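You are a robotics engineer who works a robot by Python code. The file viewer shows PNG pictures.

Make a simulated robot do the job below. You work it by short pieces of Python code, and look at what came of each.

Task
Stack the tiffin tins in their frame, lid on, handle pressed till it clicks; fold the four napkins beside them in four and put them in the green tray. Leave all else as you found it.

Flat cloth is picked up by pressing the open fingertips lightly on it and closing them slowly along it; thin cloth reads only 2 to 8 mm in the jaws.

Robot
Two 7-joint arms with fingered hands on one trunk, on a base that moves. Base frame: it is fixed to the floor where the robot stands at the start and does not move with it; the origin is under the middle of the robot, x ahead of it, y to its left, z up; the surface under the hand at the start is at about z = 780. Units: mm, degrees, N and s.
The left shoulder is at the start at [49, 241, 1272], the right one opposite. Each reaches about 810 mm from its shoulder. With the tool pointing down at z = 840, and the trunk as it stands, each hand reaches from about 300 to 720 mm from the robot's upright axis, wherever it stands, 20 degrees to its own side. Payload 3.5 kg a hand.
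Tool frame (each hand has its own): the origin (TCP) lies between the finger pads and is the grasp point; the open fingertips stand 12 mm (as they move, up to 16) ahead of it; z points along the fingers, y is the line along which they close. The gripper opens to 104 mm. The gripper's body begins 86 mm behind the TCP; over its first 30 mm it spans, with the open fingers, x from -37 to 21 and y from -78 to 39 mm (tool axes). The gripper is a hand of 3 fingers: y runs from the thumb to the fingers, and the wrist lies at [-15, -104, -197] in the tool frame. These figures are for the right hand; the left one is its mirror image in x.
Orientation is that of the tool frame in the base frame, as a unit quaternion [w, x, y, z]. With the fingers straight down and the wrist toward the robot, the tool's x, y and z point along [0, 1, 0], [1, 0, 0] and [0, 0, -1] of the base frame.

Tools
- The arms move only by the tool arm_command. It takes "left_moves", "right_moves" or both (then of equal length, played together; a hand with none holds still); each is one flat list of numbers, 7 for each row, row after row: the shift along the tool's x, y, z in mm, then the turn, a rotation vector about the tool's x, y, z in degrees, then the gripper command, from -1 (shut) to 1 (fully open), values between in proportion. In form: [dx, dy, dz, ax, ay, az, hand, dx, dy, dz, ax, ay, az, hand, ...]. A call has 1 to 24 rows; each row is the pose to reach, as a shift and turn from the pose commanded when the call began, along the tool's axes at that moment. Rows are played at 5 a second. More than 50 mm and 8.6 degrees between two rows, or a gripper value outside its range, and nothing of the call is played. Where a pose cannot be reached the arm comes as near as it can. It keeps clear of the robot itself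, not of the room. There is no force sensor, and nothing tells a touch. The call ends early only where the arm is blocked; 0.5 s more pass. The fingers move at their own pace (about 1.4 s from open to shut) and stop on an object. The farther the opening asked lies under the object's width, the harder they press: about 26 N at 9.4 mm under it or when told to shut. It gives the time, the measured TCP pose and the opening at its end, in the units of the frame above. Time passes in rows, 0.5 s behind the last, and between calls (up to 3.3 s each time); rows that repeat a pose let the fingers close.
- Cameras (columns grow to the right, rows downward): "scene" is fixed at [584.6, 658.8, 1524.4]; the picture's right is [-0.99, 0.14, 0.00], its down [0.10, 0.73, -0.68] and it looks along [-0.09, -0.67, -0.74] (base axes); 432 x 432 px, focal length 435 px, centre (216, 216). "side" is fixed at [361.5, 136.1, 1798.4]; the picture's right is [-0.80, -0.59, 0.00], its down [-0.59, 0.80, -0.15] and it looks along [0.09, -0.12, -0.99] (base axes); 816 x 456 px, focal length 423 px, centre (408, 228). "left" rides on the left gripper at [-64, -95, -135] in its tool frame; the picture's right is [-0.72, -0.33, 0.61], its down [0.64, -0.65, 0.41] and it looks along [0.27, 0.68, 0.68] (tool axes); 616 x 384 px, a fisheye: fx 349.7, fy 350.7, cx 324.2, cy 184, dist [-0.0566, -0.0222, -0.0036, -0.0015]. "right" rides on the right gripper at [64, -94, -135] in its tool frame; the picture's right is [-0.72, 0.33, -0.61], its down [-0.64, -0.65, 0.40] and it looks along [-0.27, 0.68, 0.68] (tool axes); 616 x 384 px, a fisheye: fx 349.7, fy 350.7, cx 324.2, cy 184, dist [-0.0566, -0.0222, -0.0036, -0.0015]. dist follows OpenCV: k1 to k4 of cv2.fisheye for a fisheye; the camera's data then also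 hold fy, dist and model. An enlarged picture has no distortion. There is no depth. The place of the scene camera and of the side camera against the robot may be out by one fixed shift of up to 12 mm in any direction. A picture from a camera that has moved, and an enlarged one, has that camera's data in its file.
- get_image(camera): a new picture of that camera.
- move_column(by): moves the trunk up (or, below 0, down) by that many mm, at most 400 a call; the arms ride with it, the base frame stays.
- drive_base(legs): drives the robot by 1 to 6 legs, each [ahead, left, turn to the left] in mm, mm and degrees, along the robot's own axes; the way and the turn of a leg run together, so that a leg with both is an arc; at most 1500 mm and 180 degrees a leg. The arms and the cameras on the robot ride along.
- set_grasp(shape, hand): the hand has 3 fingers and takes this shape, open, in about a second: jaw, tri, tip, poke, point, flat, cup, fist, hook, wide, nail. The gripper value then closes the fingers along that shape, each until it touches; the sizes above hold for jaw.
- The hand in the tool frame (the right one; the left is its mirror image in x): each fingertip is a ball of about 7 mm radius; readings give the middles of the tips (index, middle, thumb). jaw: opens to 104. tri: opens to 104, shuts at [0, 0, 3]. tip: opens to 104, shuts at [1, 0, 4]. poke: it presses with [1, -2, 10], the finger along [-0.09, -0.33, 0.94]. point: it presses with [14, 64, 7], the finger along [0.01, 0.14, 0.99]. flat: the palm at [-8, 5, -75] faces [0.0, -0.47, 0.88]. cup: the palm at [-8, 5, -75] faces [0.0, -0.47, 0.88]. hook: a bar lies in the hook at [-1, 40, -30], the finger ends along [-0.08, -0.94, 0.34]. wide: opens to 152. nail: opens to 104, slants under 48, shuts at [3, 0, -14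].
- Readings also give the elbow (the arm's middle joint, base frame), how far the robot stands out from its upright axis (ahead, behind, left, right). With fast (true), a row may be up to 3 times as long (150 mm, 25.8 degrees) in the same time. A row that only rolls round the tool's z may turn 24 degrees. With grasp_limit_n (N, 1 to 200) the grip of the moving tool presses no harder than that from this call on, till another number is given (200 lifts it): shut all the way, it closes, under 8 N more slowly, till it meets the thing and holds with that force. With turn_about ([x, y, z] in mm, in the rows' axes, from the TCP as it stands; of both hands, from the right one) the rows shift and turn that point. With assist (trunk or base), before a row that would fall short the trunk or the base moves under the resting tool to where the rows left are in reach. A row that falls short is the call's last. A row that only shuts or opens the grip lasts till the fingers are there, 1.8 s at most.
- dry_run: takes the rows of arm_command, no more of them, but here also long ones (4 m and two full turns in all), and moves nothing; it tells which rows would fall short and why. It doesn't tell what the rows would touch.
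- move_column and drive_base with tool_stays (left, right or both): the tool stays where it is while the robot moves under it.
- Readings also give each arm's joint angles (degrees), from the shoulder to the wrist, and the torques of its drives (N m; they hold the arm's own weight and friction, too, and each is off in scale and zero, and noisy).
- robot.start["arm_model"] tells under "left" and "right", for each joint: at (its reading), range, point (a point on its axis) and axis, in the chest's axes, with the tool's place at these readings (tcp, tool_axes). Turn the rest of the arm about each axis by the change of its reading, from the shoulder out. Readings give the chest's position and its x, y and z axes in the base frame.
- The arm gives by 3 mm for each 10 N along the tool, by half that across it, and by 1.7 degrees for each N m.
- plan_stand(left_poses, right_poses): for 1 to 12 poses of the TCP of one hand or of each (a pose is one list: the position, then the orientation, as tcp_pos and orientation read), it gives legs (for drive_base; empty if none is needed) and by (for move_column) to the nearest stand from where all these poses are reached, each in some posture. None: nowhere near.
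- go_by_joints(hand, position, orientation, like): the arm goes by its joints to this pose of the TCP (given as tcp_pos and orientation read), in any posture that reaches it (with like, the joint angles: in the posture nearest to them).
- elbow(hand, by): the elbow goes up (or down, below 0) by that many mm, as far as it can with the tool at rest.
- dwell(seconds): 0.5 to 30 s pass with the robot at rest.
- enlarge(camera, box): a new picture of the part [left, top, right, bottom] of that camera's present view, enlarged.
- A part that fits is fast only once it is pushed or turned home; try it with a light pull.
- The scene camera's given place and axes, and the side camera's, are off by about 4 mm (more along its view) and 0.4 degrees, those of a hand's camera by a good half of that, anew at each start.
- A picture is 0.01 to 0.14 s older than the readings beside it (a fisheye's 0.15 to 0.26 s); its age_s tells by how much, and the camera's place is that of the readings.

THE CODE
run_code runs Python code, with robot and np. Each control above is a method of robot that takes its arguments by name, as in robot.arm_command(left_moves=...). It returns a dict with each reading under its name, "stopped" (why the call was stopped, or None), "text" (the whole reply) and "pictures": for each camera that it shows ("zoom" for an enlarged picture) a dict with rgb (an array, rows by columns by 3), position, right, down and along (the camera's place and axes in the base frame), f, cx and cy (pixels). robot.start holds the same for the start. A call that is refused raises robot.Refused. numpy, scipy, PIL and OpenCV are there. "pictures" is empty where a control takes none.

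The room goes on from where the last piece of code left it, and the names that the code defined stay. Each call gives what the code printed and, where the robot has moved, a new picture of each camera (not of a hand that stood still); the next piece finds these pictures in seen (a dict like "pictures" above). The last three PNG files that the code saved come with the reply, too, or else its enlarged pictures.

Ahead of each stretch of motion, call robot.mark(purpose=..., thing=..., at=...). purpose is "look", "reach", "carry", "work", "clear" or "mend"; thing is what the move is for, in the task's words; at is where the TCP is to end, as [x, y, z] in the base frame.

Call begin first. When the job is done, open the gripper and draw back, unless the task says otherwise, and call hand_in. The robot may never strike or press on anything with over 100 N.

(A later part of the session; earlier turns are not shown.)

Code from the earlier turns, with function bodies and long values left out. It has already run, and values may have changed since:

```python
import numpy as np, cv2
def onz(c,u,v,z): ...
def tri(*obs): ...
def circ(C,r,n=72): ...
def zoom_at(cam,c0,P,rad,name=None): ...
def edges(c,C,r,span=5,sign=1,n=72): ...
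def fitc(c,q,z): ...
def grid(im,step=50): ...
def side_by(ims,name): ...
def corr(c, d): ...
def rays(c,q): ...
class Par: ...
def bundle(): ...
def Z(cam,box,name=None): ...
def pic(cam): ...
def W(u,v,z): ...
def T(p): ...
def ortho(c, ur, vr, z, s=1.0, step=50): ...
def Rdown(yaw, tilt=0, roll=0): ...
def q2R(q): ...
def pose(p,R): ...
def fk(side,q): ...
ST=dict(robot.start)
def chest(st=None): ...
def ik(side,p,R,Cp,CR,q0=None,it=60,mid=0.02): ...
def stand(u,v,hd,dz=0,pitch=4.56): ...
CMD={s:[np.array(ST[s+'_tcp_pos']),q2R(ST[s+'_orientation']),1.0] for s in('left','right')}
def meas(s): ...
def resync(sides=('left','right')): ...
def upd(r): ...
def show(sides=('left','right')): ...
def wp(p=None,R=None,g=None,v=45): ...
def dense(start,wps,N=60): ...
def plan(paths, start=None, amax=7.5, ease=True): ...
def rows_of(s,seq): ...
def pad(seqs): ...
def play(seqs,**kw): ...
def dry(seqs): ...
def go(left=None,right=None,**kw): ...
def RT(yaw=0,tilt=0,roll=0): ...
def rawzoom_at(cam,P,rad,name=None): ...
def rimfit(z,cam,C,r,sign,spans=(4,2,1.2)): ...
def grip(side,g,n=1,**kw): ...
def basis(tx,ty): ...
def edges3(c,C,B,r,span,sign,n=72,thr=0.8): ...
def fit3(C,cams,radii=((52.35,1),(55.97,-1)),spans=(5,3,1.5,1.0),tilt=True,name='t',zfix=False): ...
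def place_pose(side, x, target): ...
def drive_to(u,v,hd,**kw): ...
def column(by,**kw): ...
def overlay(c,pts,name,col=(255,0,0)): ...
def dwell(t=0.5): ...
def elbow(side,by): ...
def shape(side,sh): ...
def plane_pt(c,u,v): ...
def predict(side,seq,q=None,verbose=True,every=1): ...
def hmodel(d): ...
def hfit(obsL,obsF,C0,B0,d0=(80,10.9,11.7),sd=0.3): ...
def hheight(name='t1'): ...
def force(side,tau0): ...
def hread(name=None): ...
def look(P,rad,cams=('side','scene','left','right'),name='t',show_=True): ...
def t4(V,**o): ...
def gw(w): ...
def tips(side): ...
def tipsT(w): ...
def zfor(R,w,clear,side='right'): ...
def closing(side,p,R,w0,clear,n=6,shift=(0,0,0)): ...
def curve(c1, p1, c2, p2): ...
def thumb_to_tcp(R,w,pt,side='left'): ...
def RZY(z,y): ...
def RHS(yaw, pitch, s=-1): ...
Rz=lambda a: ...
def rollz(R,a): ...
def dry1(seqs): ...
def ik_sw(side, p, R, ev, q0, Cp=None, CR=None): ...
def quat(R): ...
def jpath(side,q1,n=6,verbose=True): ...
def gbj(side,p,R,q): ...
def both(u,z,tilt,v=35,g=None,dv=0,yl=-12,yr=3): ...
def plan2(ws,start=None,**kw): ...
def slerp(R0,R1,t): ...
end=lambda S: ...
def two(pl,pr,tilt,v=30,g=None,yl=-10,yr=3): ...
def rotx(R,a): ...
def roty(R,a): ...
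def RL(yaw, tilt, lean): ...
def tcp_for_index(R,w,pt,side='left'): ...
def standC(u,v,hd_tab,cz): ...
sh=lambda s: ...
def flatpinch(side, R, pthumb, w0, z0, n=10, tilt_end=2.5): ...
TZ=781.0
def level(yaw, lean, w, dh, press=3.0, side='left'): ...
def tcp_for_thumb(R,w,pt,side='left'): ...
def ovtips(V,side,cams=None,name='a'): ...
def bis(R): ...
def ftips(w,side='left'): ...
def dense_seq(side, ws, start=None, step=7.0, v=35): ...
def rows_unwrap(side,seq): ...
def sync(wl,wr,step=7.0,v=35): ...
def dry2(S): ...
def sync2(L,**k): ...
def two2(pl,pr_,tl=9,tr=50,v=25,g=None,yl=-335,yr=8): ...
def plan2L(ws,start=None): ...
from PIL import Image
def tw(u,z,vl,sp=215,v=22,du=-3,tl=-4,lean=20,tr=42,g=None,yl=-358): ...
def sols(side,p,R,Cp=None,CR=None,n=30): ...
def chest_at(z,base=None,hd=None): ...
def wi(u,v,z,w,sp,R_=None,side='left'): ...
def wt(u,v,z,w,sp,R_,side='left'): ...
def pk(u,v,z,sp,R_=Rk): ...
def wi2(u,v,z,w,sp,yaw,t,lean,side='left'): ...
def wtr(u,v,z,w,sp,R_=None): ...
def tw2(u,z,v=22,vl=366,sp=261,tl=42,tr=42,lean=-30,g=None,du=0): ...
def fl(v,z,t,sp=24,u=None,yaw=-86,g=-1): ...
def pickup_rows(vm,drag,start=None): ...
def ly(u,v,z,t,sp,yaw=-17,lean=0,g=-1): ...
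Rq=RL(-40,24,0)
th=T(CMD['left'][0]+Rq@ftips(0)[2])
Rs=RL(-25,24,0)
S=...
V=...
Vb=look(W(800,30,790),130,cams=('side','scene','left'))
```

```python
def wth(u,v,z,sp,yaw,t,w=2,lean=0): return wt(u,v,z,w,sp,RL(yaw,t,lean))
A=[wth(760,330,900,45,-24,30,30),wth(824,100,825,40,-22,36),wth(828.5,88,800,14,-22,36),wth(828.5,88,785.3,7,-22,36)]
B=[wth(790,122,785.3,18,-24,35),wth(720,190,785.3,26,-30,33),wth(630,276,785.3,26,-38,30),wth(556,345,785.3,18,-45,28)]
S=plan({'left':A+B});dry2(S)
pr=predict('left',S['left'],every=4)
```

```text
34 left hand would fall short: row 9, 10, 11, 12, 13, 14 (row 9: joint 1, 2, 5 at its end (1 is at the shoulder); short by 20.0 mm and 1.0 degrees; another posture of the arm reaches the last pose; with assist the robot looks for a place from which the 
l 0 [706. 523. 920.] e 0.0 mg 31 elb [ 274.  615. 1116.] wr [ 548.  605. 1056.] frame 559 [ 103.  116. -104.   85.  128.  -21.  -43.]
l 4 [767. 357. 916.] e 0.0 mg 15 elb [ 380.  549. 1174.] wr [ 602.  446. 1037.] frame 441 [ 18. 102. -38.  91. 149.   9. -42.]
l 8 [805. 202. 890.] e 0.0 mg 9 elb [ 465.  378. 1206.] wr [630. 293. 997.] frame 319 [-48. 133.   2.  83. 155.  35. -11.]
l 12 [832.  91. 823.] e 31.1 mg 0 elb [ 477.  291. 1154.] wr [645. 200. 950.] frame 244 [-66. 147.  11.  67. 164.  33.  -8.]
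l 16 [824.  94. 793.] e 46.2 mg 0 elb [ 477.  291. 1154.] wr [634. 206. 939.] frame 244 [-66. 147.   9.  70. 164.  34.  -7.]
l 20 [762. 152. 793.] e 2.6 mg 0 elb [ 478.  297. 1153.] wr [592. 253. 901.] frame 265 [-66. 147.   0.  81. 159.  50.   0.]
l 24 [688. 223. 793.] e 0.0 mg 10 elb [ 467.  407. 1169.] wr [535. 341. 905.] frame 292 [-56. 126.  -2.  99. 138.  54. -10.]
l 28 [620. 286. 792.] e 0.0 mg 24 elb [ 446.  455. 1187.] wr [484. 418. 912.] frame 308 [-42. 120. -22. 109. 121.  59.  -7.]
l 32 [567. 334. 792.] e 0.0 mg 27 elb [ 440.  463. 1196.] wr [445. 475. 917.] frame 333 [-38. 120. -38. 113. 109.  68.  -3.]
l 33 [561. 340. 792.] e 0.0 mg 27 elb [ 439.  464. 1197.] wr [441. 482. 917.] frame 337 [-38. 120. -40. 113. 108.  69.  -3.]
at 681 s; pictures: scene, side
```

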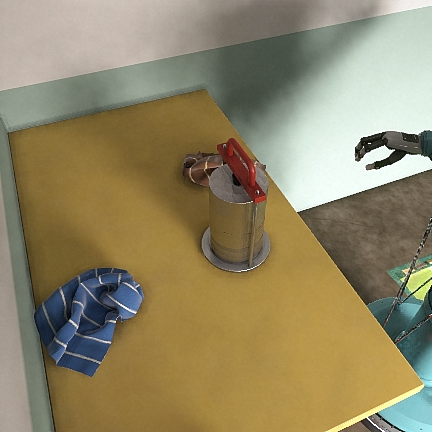

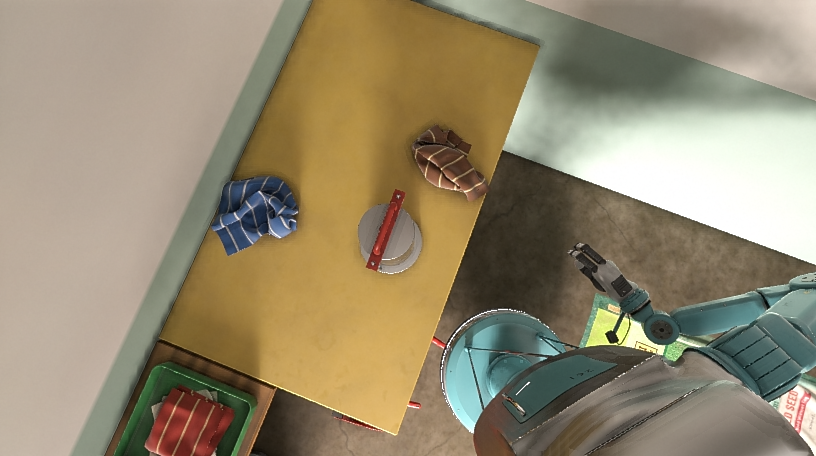

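```python
w0=wth(815,110,850,40,-22,36,w=69.5)
q,e,mg,pts=ik('left',w0['p'],w0['R'],*chest(),q0=np.array([50,20,-20,45,30,-30,0.]));print(q.round(),e,mg,T(pts[3]).round())
o=jpath('left',q,9)
S=plan({'left':A[2:]+B},start={'left':[w0['p'],w0['R'],gw(69.5)]})
pr=predict('left',S['left'],q=q,every=3)
```

```text
[ 52.  27.  -2.  61.  11. -31.  12.] 0.00043915028168806434 49.703440826679454 [415. 308. 939.]
0.0 tcp [696. 546. 921.] elb [ 264.  618. 1110.] wr [ 539.  626. 1059.]
0.12 tcp [759. 485. 977.] elb [ 320.  596. 1128.] wr [ 597.  563. 1110.]
0.25 tcp [ 807.  405. 1018.] elb [ 370.  562. 1131.] wr [ 640.  487. 1142.]
0.38 tcp [ 838.  318. 1045.] elb [ 412.  521. 1121.] wr [ 666.  410. 1155.]
0.5 tcp [ 855.  238. 1055.] elb [ 441.  475. 1098.] wr [ 680.  341. 1150.]
0.62 tcp [ 862.  173. 1048.] elb [ 457.  429. 1065.] wr [ 686.  283. 1131.]
0.75 tcp [ 865.  129. 1019.] elb [ 458.  385. 1025.] wr [ 686.  239. 1096.]
0.88 tcp [862. 105. 963.] elb [444. 344. 982.] wr [ 680.  208. 1044.]
1.0 tcp [845.  98. 878.] elb [415. 308. 939.] wr [665. 187. 976.]
l 0 [844.  96. 871.] e 0.0 mg 49 elb [413. 306. 937.] wr [663. 185. 970.] frame 236 [ 52.  26.  -2.  60.  10. -30.  12.]
l 3 [835.  88. 834.] e 0.0 mg 46 elb [403. 298. 926.] wr [655. 177. 932.] frame 225 [ 50.  23.  -1.  57.   6. -25.  13.]
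l 6 [834.  86. 800.] e 0.0 mg 45 elb [400. 290. 923.] wr [653. 175. 899.] frame 220 [ 50.  22.  -1.  50.   4. -18.  14.]
l 9 [808. 108. 793.] e 0.0 mg 48 elb [381. 325. 901.] wr [631. 201. 893.] frame 236 [ 41.  25.  -1.  63.   8. -22.  14.]
l 12 [759. 155. 793.] e 0.0 mg 56 elb [350. 400. 887.] wr [590. 257. 898.] frame 268 [ 25.  33.   1.  82.  17. -27.  15.]
l 15 [704. 207. 793.] e 0.0 mg 48 elb [318. 482. 905.] wr [547. 322. 904.] frame 289 [  7.  43.   6.  96.  28. -26.  16.]
l 18 [649. 259. 792.] e 0.0 mg 38 elb [285. 552. 952.] wr [505. 385. 910.] frame 301 [-16.  52.  16. 106.  38. -18.  17.]
l 21 [606. 299. 792.] e 0.0 mg 29 elb [ 261.  592. 1002.] wr [474. 433. 914.] frame 313 [-37.  56.  27. 110.  49.  -8.  10.]
l 24 [567. 334. 792.] e 0.0 mg 23 elb [204. 597. 988.] wr [445. 475. 917.] frame 333 [-43.  45.  37. 113.  97. -18. -44.]
l 25 [561. 340. 792.] e 0.0 mg 23 elb [194. 596. 984.] wr [441. 482. 917.] frame 337 [-43.  43.  39. 113.  99. -20. -48.]
at 681 s; pictures: none, as the robot has not moved
```

```python
Pm=W(700,300,930);Rm=RT(-24,30)
q,e,mg,pts=ik('left',Pm,Rm,*chest(),q0=np.array([20,50,-5,110,25,-40,20.]));print(q.round(),e,mg,T(pts[3]).round())
o=jpath('left',q,9)
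S=plan({'left':A[1:]+B},start={'left':[Pm,Rm,gw(69.5)]})
pr=predict('left',S['left'],q=q,every=5)
```

```text
[ -2.  49.  33. 113.  41. -51.  15.] 0.00038155764474243726 31.237447288681267 [314. 525. 940.]
0.0 tcp [696. 546. 921.] elb [ 264.  618. 1110.] wr [ 539.  626. 1059.]
0.12 tcp [726. 459. 969.] elb [ 308.  602. 1139.] wr [ 582.  551. 1114.]
0.25 tcp [734. 361. 987.] elb [ 350.  577. 1146.] wr [ 606.  465. 1138.]
0.38 tcp [725. 270. 987.] elb [ 384.  550. 1133.] wr [ 611.  387. 1139.]
0.5 tcp [706. 200. 979.] elb [ 405.  527. 1102.] wr [ 602.  331. 1129.]
0.62 tcp [691. 162. 972.] elb [ 410.  512. 1061.] wr [ 588.  303. 1112.]
0.75 tcp [687. 162. 964.] elb [ 396.  507. 1014.] wr [ 573.  305. 1093.]
0.88 tcp [695. 207. 950.] elb [363. 512. 971.] wr [ 557.  336. 1070.]
1.0 tcp [700. 300. 930.] elb [314. 525. 940.] wr [ 533.  391. 1049.]
l 0 [714. 281. 929.] e 0.0 mg 34 elb [329. 512. 937.] wr [ 545.  371. 1045.] frame 349 [  4.  49.  27. 110.  37. -50.  17.]
l 5 [815. 128. 864.] e 0.0 mg 53 elb [392. 348. 913.] wr [635. 217. 963.] frame 255 [ 41.  30.  -0.  74.  11. -34.  16.]
l 10 [834.  86. 795.] e 0.0 mg 45 elb [400. 290. 924.] wr [653. 175. 894.] frame 220 [ 50.  22.  -2.  49.   4. -17.  15.]
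l 15 [762. 151. 793.] e 0.0 mg 56 elb [353. 397. 888.] wr [593. 253. 898.] frame 265 [ 26.  33.  -0.  81.  16. -27.  17.]
l 20 [669. 240. 793.] e 0.0 mg 42 elb [299. 530. 934.] wr [521. 362. 907.] frame 296 [ -7.  49.  11. 102.  33. -21.  19.]
l 25 [593. 310. 792.] e 0.0 mg 20 elb [ 261.  602. 1026.] wr [465. 446. 915.] frame 319 [-46.  58.  30. 111.  44.  -4.  18.]
l 28 [561. 340. 792.] e 0.0 mg 23 elb [194. 596. 984.] wr [441. 482. 917.] frame 337 [-43.  43.  39. 113.  99. -20. -48.]
at 681 s; pictures: none, as the robot has not moved
```

```python
robot.mark(purpose='reach',thing='blue napkin',at=list(map(float,W(834,86,793))))
gbj('left',Pm,Rm,q)
S=plan({'left':A[1:]})
if dry2({'left':S['left']+plan({'left':B},start={'left':S['left'][-1]})['left']}):
    play(S);print(tips('left').round(1))
    S=plan({'left':B})
    robot.mark(purpose='carry',thing='blue napkin',at=list(map(float,S['left'][-1][0])))
    play(S);show();print(tips('left').round(1))
    V=look(W(690,220,790),220)
    V2=look(W(555,348,782),55,cams=('left',),show_=False)
    Image.fromarray(ortho(V2['left'],(500,610),(300,400),780,5,10)).save('o.png')
```

```text
30 every row is in reach
[[839.2  76.2 796.2]
 [846.4  91.7 796.4]
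 [829.8  86.6 789.6]]
left uvz [561.7 339.  795.9] err [ 1.1 -1.4  3.7] rot [-0.6 -0.5  0. ] w 3.6 q [-65.  60.  40. 113.  42.   7.  23.] elb [ 251.  618. 1072.]
right uvz [  49.1 -176.3  779.9] err [-0.2 -0.3 -0.2] rot [ 0.1 -0.1  0.1] w 31.5 q [-15.  68. -57. 136.  96.  65. -68.] elb [-334. -224.  998.]
t 692.1 base [-48.  198.5] -23.8 chest [  10.1  154.4 1129.1] stopped None
[[563.7 327.8 796.1]
 [576.4 339.3 796.2]
 [557.8 342.7 789.1]]
views ['side', 'scene', 'left', 'right']
at 692 s; pictures: scene, left, side, t_f.png, t_h.png, o.png
```

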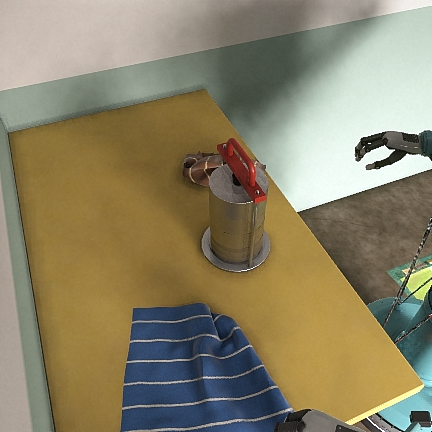

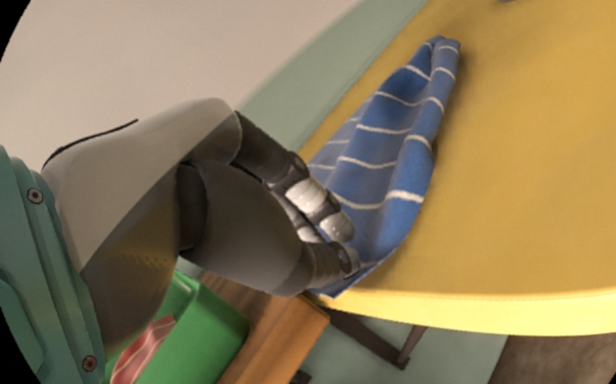

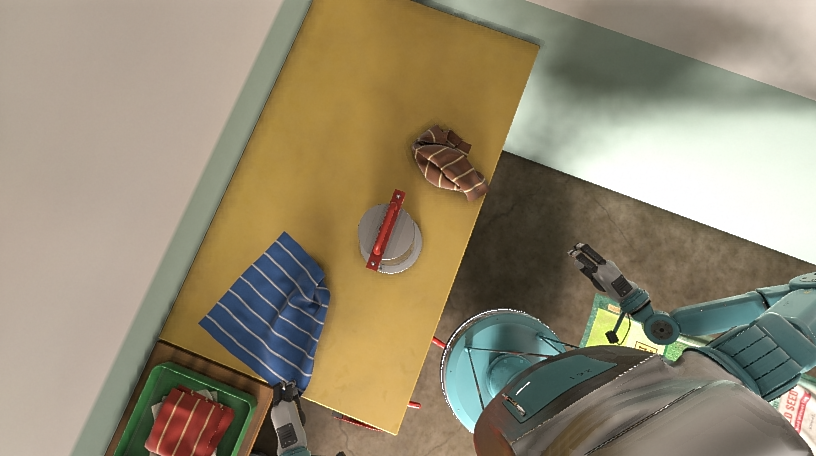

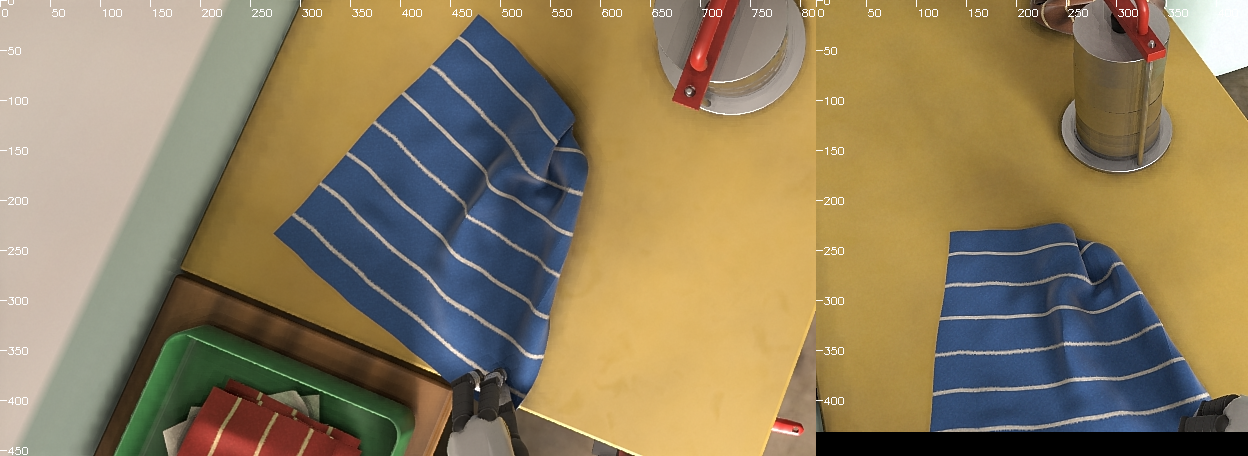

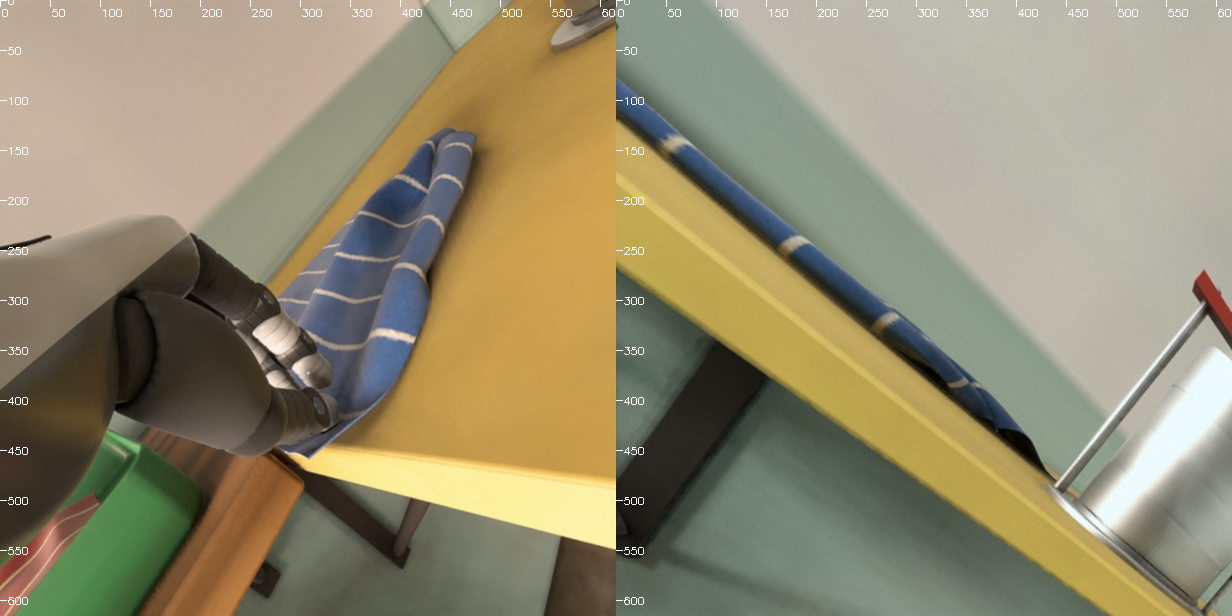

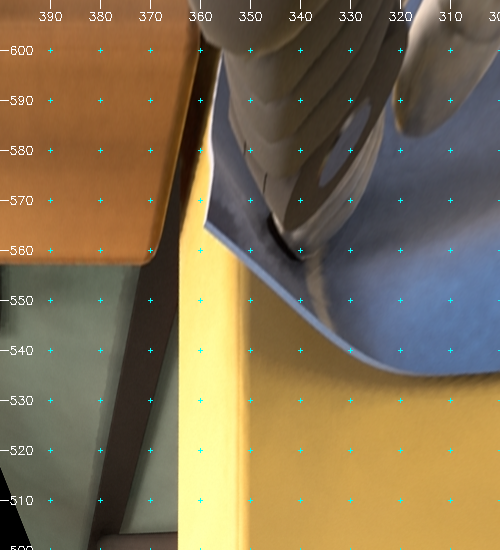

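```python
S=plan({'left':[wth(530,318,786.5,16,-36,28),wth(500,288,786.5,16,-24,26),wth(498,290,815,14,-24,26),wth(545,400,915,40,-30,24,20)]})
if dry2(S):
    robot.mark(purpose='carry',thing='blue napkin',at=list(map(float,W(505,285,793))))
    play(S)
    robot.mark(purpose='reach',thing='blue napkin',at=list(map(float,W(500,288,793))))
    drive_to(-70,234,14.6,tool_stays='left');print(ST['text'][-700:]);show()
```

```text
12 left hand would fall short: row 8, 9 (row 8: joint 4 at its end (1 is at the shoulder); short by 7.0 mm and 0.0 degrees; another posture of the arm reaches the last pose; with assist the robot looks for a place from which the rows are in reach)
at 692 s; pictures: scene, side
```

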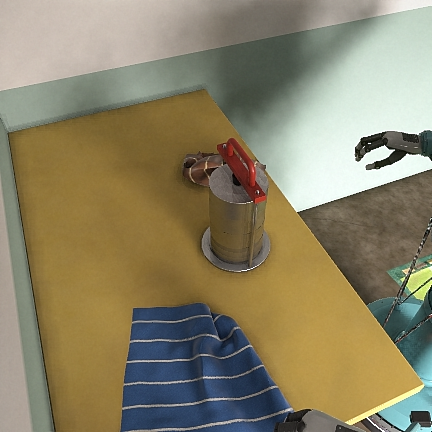

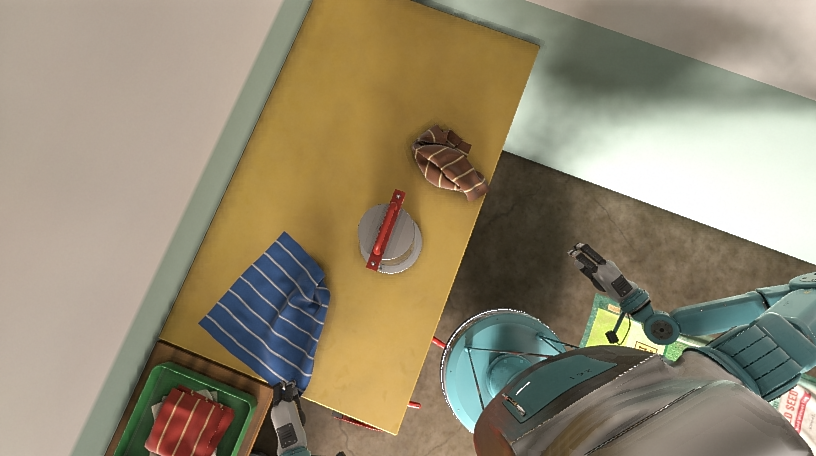

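```python
S=plan({'left':[wth(532,318,786.5,16,-38,28),wth(505,290,786.5,16,-28,26),wth(508,294,812,14,-28,26),wth(600,400,900,40,-30,24,20)]})
if dry2(S):
    robot.mark(purpose='carry',thing='blue napkin',at=list(map(float,W(510,287,793))))
    play(S)
    robot.mark(purpose='reach',thing='blue napkin',at=list(map(float,W(505,290,793))))
    drive_to(-70,234,14.6,tool_stays='left');print(ST['text'][-600:]);show()
```

```text
12 every row is in reach
ientation: [0.257, 0.672, 0.649, 0.248]
right_width: 31.5
right_shape: jaw
right_fingertips: [[6.5, 20.2, 3.2], [-11.3, 21.7, 4.1], [0.1, -23.0, 3.2]]
right_joint angles: [-15.2, 68.1, -56.7, 136.0, 96.5, 65.2, -68.1]
right_joint torques: [0.01, 9.93, 1.16, 4.78, -0.97, 0.5, 0.03]
right_elbow: [-152.0, -318.0, 998.0]
trunk travel left (down, up): [-223.0, 531.0]
robot x, y, heading: [-103.8, 193.7, -10.3]
stands out: [560.0, 240.0, 600.0, 580.0]
chest position: [-34.1, 180.4, 1129.3]
chest axes: [[0.9645, -0.1758, -0.1972], [0.1793, 0.9838, -0.0002], [0.1941, -0.0352, 0.9804]]
cut short: leg 1
left uvz [613.1 392.  909.4] err [0. 0. 0.] rot [0. 0. 0.] w 20.9 q [-28.  77.  32. 116.  52. -29.  30.] elb [ 250.  666. 1069.]
right uvz [ 130.5 -129.3  780. ] err [0. 0. 0.] rot [0. 0. 0.] w 31.5 q [-15.  68. -57. 136.  96.  65. -68.] elb [-230. -267.  998.]
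t 697.4 base [-49.4 214.1] -10.3 chest [  14.4  183.  1129.3] stopped None
at 697 s; pictures: scene, right, left, side
```

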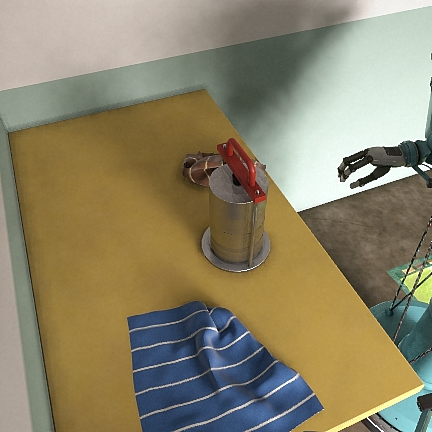

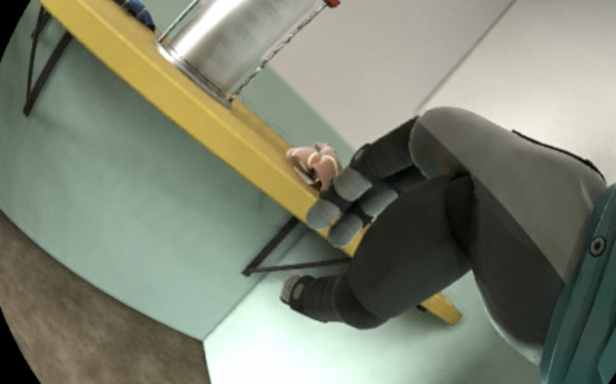

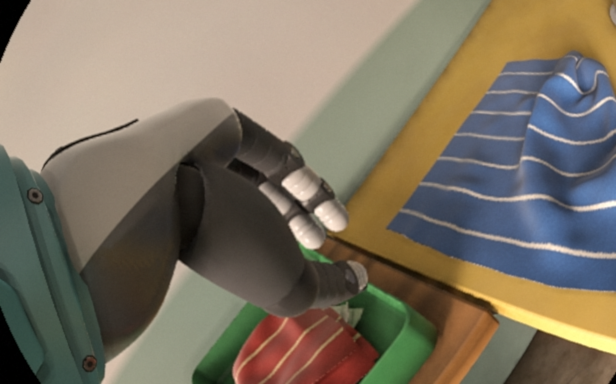

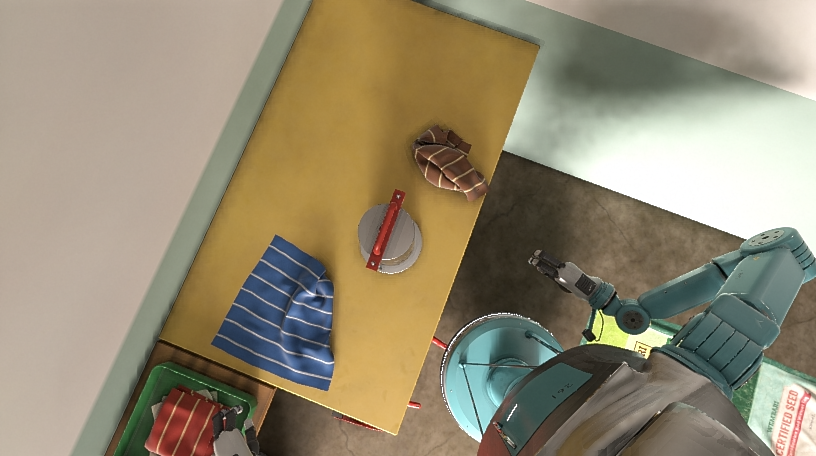

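```python
drive_to(-70,234,14.6);column(105);show()
V=look(W(640,200,790),230,cams=('side','scene'))
Image.fromarray(np.concatenate([ortho(V['side'],(440,860),(0,360),TZ+1,1.6,20),ortho(V['scene'],(440,860),(0,360),TZ+1,1.6,20)],1)).save('o.png')
```

```text
left uvz [ 459.5  670.4 1013.7] err [0. 0. 0.] rot [0. 0. 0.] w 20.9 q [ -3.  74.   6. 110.  55. -34.  22.] elb [  13.  762. 1145.]
right uvz [236.4  -3.5 884.3] err [0. 0. 0.] rot [0. 0. 0.] w 31.5 q [-23.  64. -45. 135. 102.  57. -71.] elb [ -77. -269. 1090.]
t 701.0 base [-65.9 231.3] 14.0 chest [ -31.4  232.9 1233.7] stopped None
views ['side', 'scene']
at 701 s; pictures: scene, right, left, side, t_f.png, o.png
```

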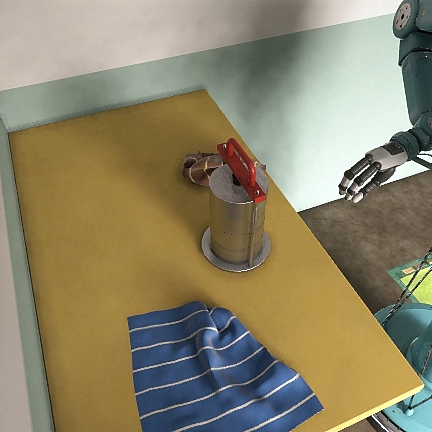

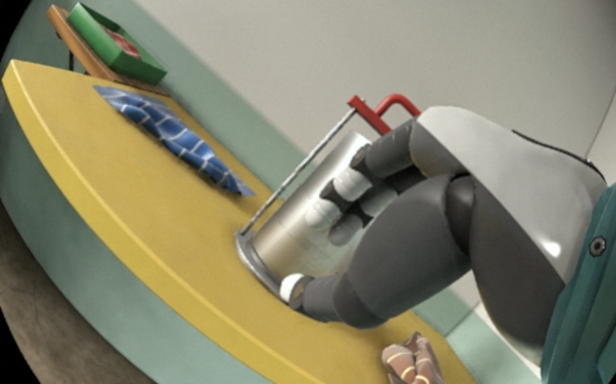

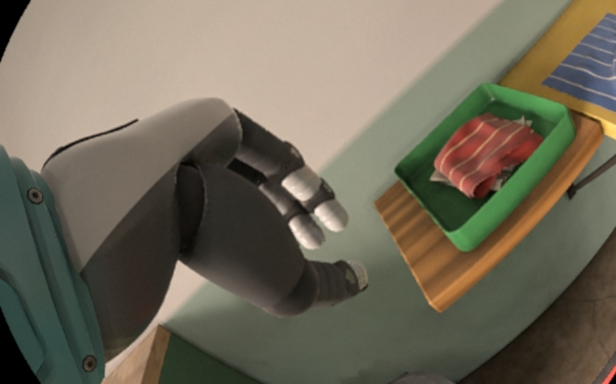

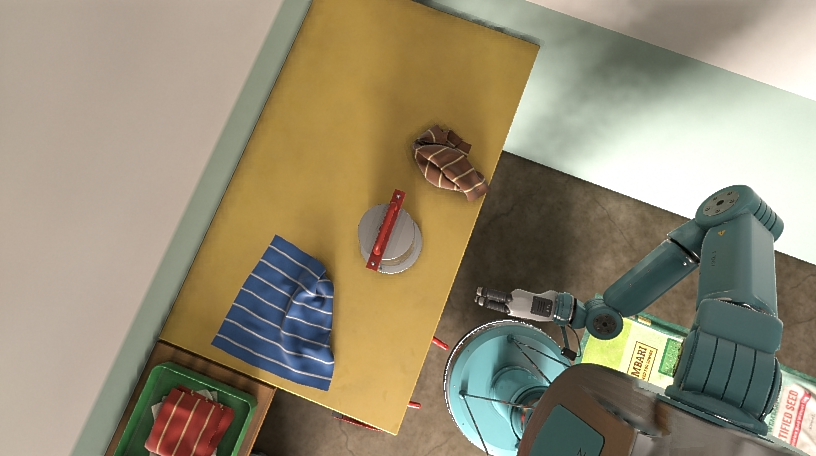

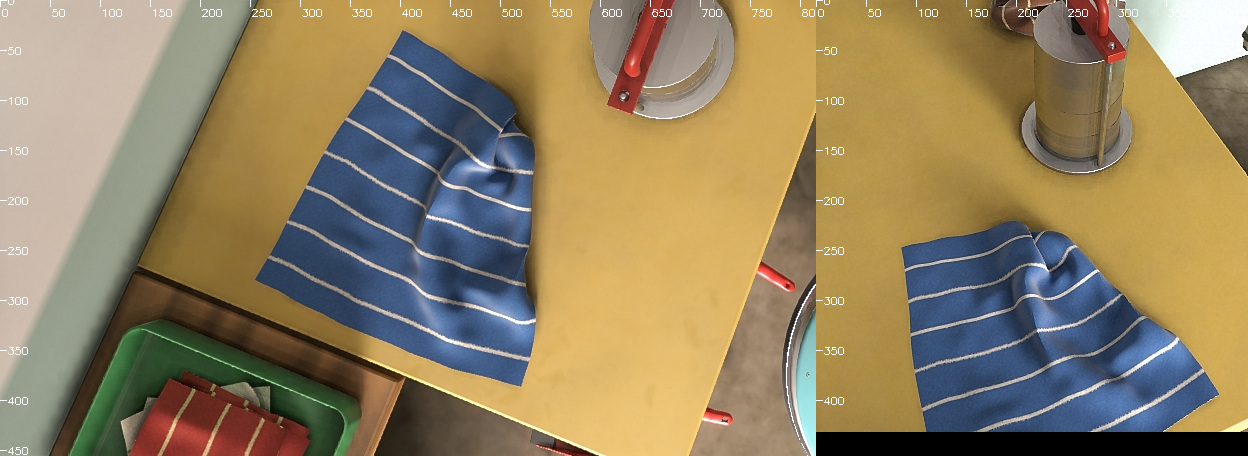

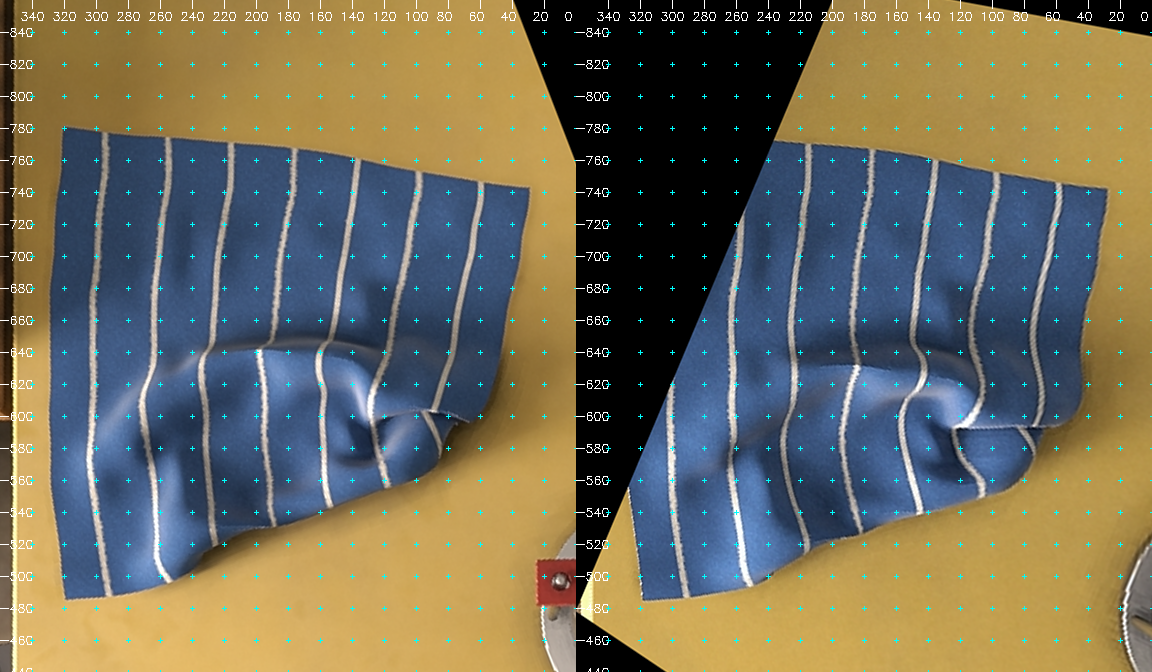

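```python
def wthr(u,v,z,sp,yaw,t,w=2,lean=0): return wt(u,v,z,w,sp,RL(yaw,t,lean),'right')
Rl=CMD['left'][1]
A_=plan({'right':[wthr(380,200,880,45,14,34,14),wthr(500,293,812,35,12,28),wthr(508,298,786.3,8,12,28)]})
B_=plan({'right':[wthr(445,277,786.3,22,22,28),wthr(372,222,786.3,25,36,28),wthr(325,158,786.3,22,46,28),wthr(308,130,786.3,14,50,28)],
         'left':[wp(W(490,600,990),RT(-12,24),gw(14),45),wp(W(520,520,950),RT(-24,26),gw(8),45),wp(W(545,450,915),RT(-34,28),gw(4),45),wp(W(550,420,900),RT(-38,28),gw(2),45)]},start={'right':A_['right'][-1],'left':CMD['left']})
print([round(p[4]) for p in predict('right',A_['right']+B_['right'],verbose=False)])
if dry2({'right':A_['right']+B_['right']}) and dry2({'left':B_['left']}):
    robot.mark(purpose='reach',thing='blue napkin',at=list(map(float,A_['right'][-1][0])))
    play(A_);print(tips('right').round(1))
    robot.mark(purpose='carry',thing='blue napkin',at=list(map(float,B_['right'][-1][0])))
    play(B_);show();print(tips('right').round(1))
    V=look(W(470,180,790),240)
    Image.fromarray(np.concatenate([ortho(V['side'],(260,720),(0,360),TZ+1,1.5,20),ortho(V['scene'],(260,720),(0,360),TZ+1,1.5,20)],1)).save('o.png')
```

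```text
[181, 174, 174, 180, 191, 203, 217, 229, 240, 250, 253, 253, 253, 254, 254, 254, 252, 249, 244, 236, 228, 222, 215, 207, 200, 194, 190, 187, 186]
29 every row is in reach
14 every row is in reach
[[520.7 308.  796.5]
 [525.4 291.8 795.8]
 [507.5 299.3 790.8]]
left uvz [549.7 420.6 901.6] err [-0.3  0.6  1.6] rot [-0.  -0.1  0. ] w 0.0 q [ 40.  39. -40.  83.  74. -29. -27.] elb [ 152.  646. 1040.]
right uvz [312.  136.3 797.1] err [-0.2  1.2  3.9] rot [ 0.  -0.1  0.2] w 2.6 q [  31.   52.  -77.  110.  146.   12. -102.] elb [  74. -230. 1046.]
t 707.6 base [-65.9 231.3] 14.0 chest [ -32.2  233.2 1233.7] stopped None
[[313.2 146.6 797.4]
 [326.9 136.7 796.7]
 [308.3 132.6 790.3]]
views ['side', 'scene', 'left', 'right']
at 708 s; pictures: scene, right, left, side, t_f.png, t_h.png, o.png
```

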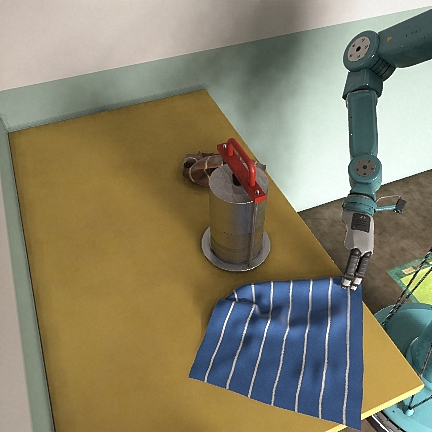

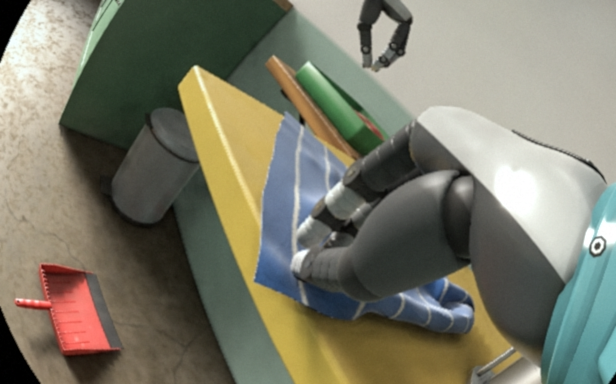

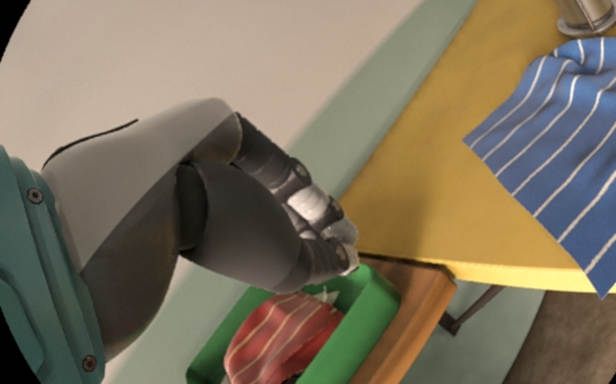

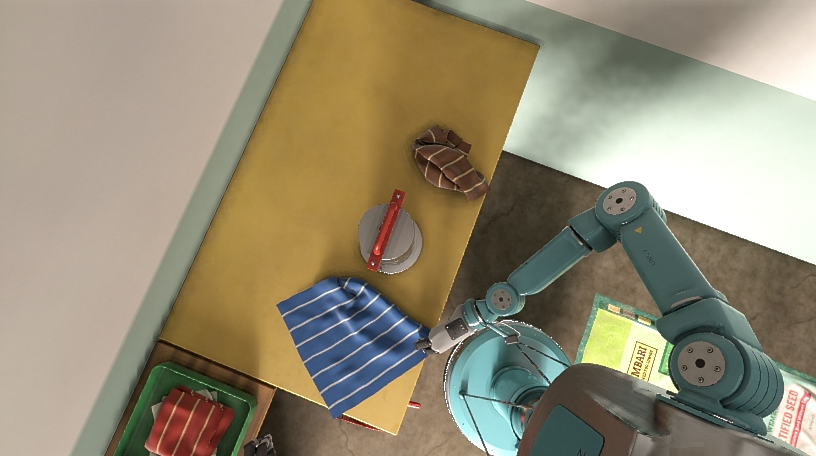

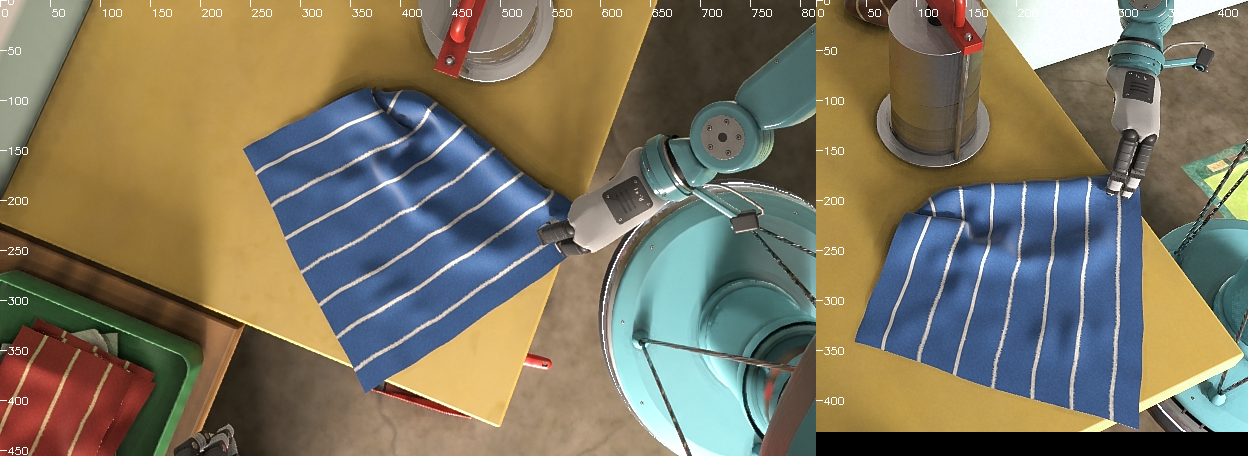

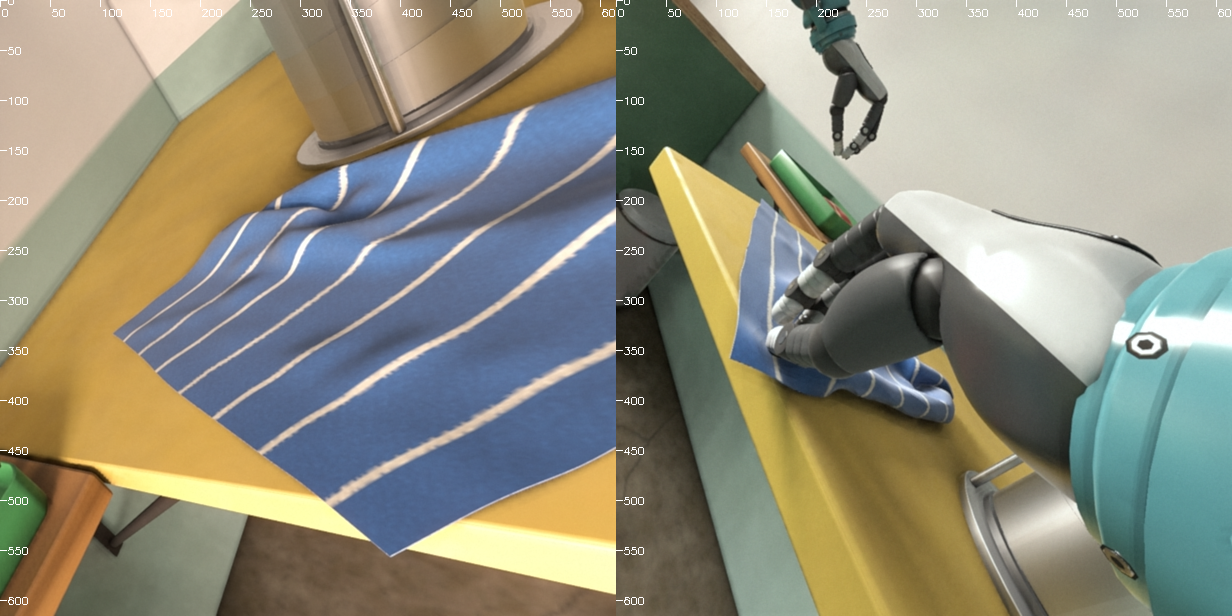

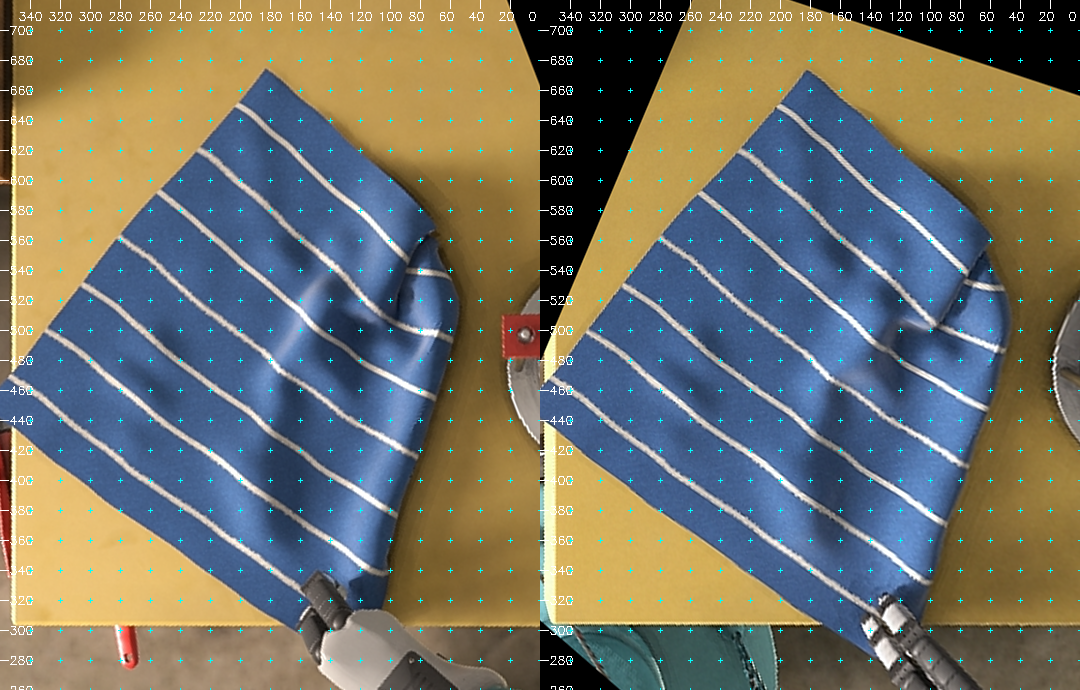

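```python
print('D',t4(V,side=(365,392),left=(391,555),scene=(322,429)))
print('D edge',T(onz(V['left'],325,503,782)).round(),T(onz(V['left'],610,450,782)).round())
V2=look(W(295,130,782),45,cams=('right',),show_=False)
Image.fromarray(ortho(V2['right'],(260,350),(80,190),781,5,10)).save('o.png')
```

```text
D (array([449.2, 370.4, 781. ]), array([1.1, 1. , 0.4]))
D edge [469. 354. 782.] [406. 317. 782.]
at 708 s; pictures: o.png
```

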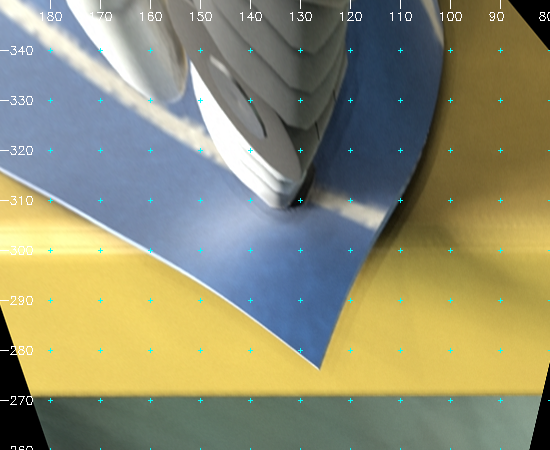

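```python
def edge_wps(side,R_,thumb,d):
    pf=tcp_for_thumb(R_,0,W(*thumb),side);tt=T(pf+ftips(0,side)@R_.T);iu,iv,iz=tt[0]
    f=lambda du,dv,z,w,sp: wp(tcp_for_index(R_,w,W(iu+du,iv+dv,z),side),R_,gw(w),sp)
    ws=[f(-d[0],-d[1],801,46,18),f(-d[0],-d[1],786.5,36,6),f(0,0,786.5,30,5)]
    rows=[(tcp_for_index(R_,w,W(iu,iv,z),side),R_,gw(w)) for w,z in[(21,788),(13,789.5),(6,iz+1),(0,iz+2),(0,iz+2)]]
    return ws,rows,pf
RA=RT(16,58);RD=RT(-84,50);d=(-7,6)
wr_,rr_,pA=edge_wps('right',RA,(294.5,139,777.5),d);wl_,rl_,pD=edge_wps('left',RD,(444,360.5,778.5),d)
preR=[wt(300,130,806,8,14,RT(44,30),'right'),wt(255,124,790,40,25,RT(28,48),'right'),wt(256,126,752,50,22,RA,'right')]
preL=[wp(W(510,425,870),RT(-52,36),gw(20),40),wt(465,425,790,44,40,RT(-72,46)),wt(452,405,760,48,22,RD)]
S=plan({'left':preL+wl_,'right':preR+wr_});S['left']+=rl_;S['right']+=rr_
for s in S: print(s,[T(p+ftips((g+1)*52,s)@R_.T)[2].round().tolist() for p,R_,g in S[s]])
if dry2(S):
    robot.mark(purpose='reach',thing='blue napkin',at=list(map(float,pD)))
    play(S,grasp_limit_n=12);show();print(tips('left').round(1),tips('right').round(1))
    Va=look(W(297,138,782),50,cams=('side','right'),show_=False);Vd=look(W(444,358,782),50,cams=('side','left'),show_=False)
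    side_by([Va['side']['rgb'],Vd['side']['rgb']],'t_f');side_by([Vd['left']['rgb'],Va['right']['rgb']],'t_h')
```

```text
left [[532.0, 428.0, 884.0], [512.0, 433.0, 868.0], [496.0, 436.0, 849.0], [483.0, 435.0, 827.0], [473.0, 431.0, 809.0], [466.0, 425.0, 791.0], [460.0, 420.0, 778.0], [455.0, 412.0, 766.0], [450.0, 396.0, 758.0], [448.0, 383.0, 754.0], [448.0, 380.0, 750.0], [448.0, 377.0, 749.0], [444.0, 379.0, 751.0], [442.0, 380.0, 753.0], [443.0, 374.0, 761.0], [443.0, 369.0, 769.0], [444.0, 364.0, 775.0], [444.0, 360.0, 780.0], [444.0, 360.0, 780.0]]
right [[307.0, 131.0, 794.0], [303.0, 130.0, 804.0], [296.0, 129.0, 805.0], [279.0, 127.0, 801.0], [264.0, 125.0, 796.0], [255.0, 124.0, 790.0], [255.0, 125.0, 779.0], [255.0, 126.0, 759.0], [264.0, 126.0, 751.0], [279.0, 126.0, 749.0], [281.0, 127.0, 746.0], [283.0, 129.0, 745.0], [281.0, 133.0, 747.0], [279.0, 135.0, 749.0], [284.0, 136.0, 758.0], [288.0, 137.0, 766.0], [292.0, 138.0, 773.0], [295.0, 139.0, 779.0], [295.0, 139.0, 779.0]]
19 left hand would fall short: row 7, 8, 9, 10, 11, 12, 13, 14, 15, 16, 17, 18, 19 (row 7: the arm is stretched; short by 8.0 mm and 3.0 degrees; the last pose is in reach with the trunk moved by -100.0 mm; with assist the robot looks for a place from w
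at 708 s; pictures: scene, side
```

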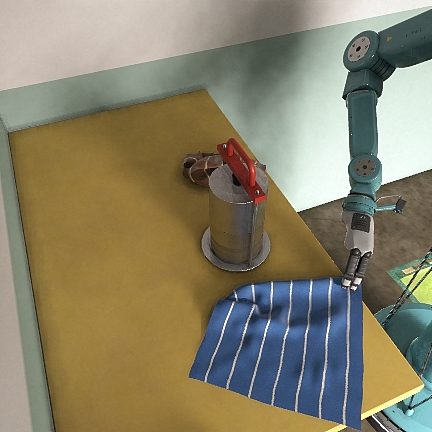

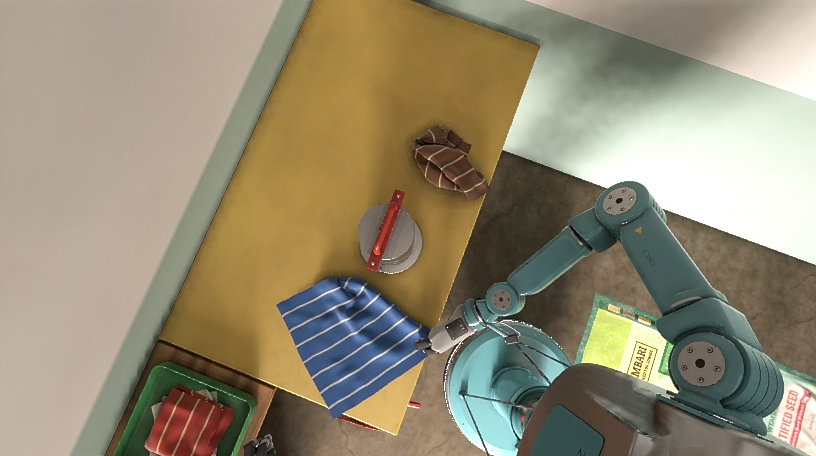

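```python
RA=RT(8,56);RD=RT(-54,50)
wr_,rr_,pA=edge_wps('right',RA,(294.5,138,777.5),d);wl_,rl_,pD=edge_wps('left',RD,(441,360.5,778.5),d)
preR=[wt(300,130,806,8,14,RT(44,30),'right'),wt(255,126,790,40,25,RT(22,46),'right'),wt(256,130,752,50,22,RA,'right')]
preL=[wp(W(500,425,870),RT(-44,36),gw(20),40),wt(440,420,790,44,40,RT(-52,46)),wt(428,400,760,48,22,RD)]
S=plan({'left':preL+wl_,'right':preR+wr_});S['left']+=rl_;S['right']+=rr_
print(T(pD+ftips(0)@RD.T).round(),T(pA+ftips(0,'right')@RA.T).round())
print([T(p+ftips((g+1)*52)@R_.T)[[2,0]].round().tolist() for p,R_,g in S['left']][5:13])
if dry2(S):
    robot.mark(purpose='reach',thing='blue napkin',at=list(map(float,pD)))
    play(S,grasp_limit_n=12);show();print(tips('left').round(1),tips('right').round(1))
    Va=look(W(297,138,782),50,cams=('side','right'),show_=False);Vd=look(W(444,358,782),50,cams=('side','left'),show_=False)
    side_by([Va['side']['rgb'],Vd['side']['rgb']],'t_f');side_by([Vd['left']['rgb'],Va['right']['rgb']],'t_h')
```

```text
[[442. 348. 789.]
 [456. 359. 789.]
 [441. 360. 778.]] [[303. 145. 789.]
 [305. 128. 789.]
 [294. 138. 778.]]
[[[439.0, 419.0, 789.0], [460.0, 383.0, 831.0]], [[434.0, 415.0, 778.0], [454.0, 378.0, 822.0]], [[429.0, 408.0, 767.0], [449.0, 371.0, 814.0]], [[429.0, 391.0, 758.0], [448.0, 354.0, 805.0]], [[431.0, 378.0, 754.0], [450.0, 342.0, 799.0]], [[433.0, 375.0, 750.0], [450.0, 342.0, 792.0]], [[434.0, 373.0, 749.0], [448.0, 344.0, 786.0]], [[431.0, 375.0, 751.0], [444.0, 347.0, 786.0]]]
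19 every row is in reach
left uvz [443.2 357.8 789.8] err [ 0.5 -0.3  1.4] rot [ 0.1 -0.1  0.4] w 0.0 q [  16.   17.  -13.   64.  122.  -50. -112.] elb [ 71. 554. 951.]
right uvz [295.6 138.6 789.3] err [-1.1  0.3  1.6] rot [-0.   0.   0.2] w 0.0 q [ -3.  26. -60.  93.  75.  57. -59.] elb [ -46. -117.  951.]
t 712.7 base [-65.9 231.3] 14.0 chest [ -32.4  233.2 1234.4] stopped None
[[439.9 350.  789. ]
 [453.6 362.2 788.1]
 [442.1 361.6 780.9]] [[302.2 144.4 789.9]
 [302.5 128.3 787.6]
 [293.6 138.9 778.5]]
at 715 s; pictures: scene, right, left, side, t_f.png, t_h.png
```

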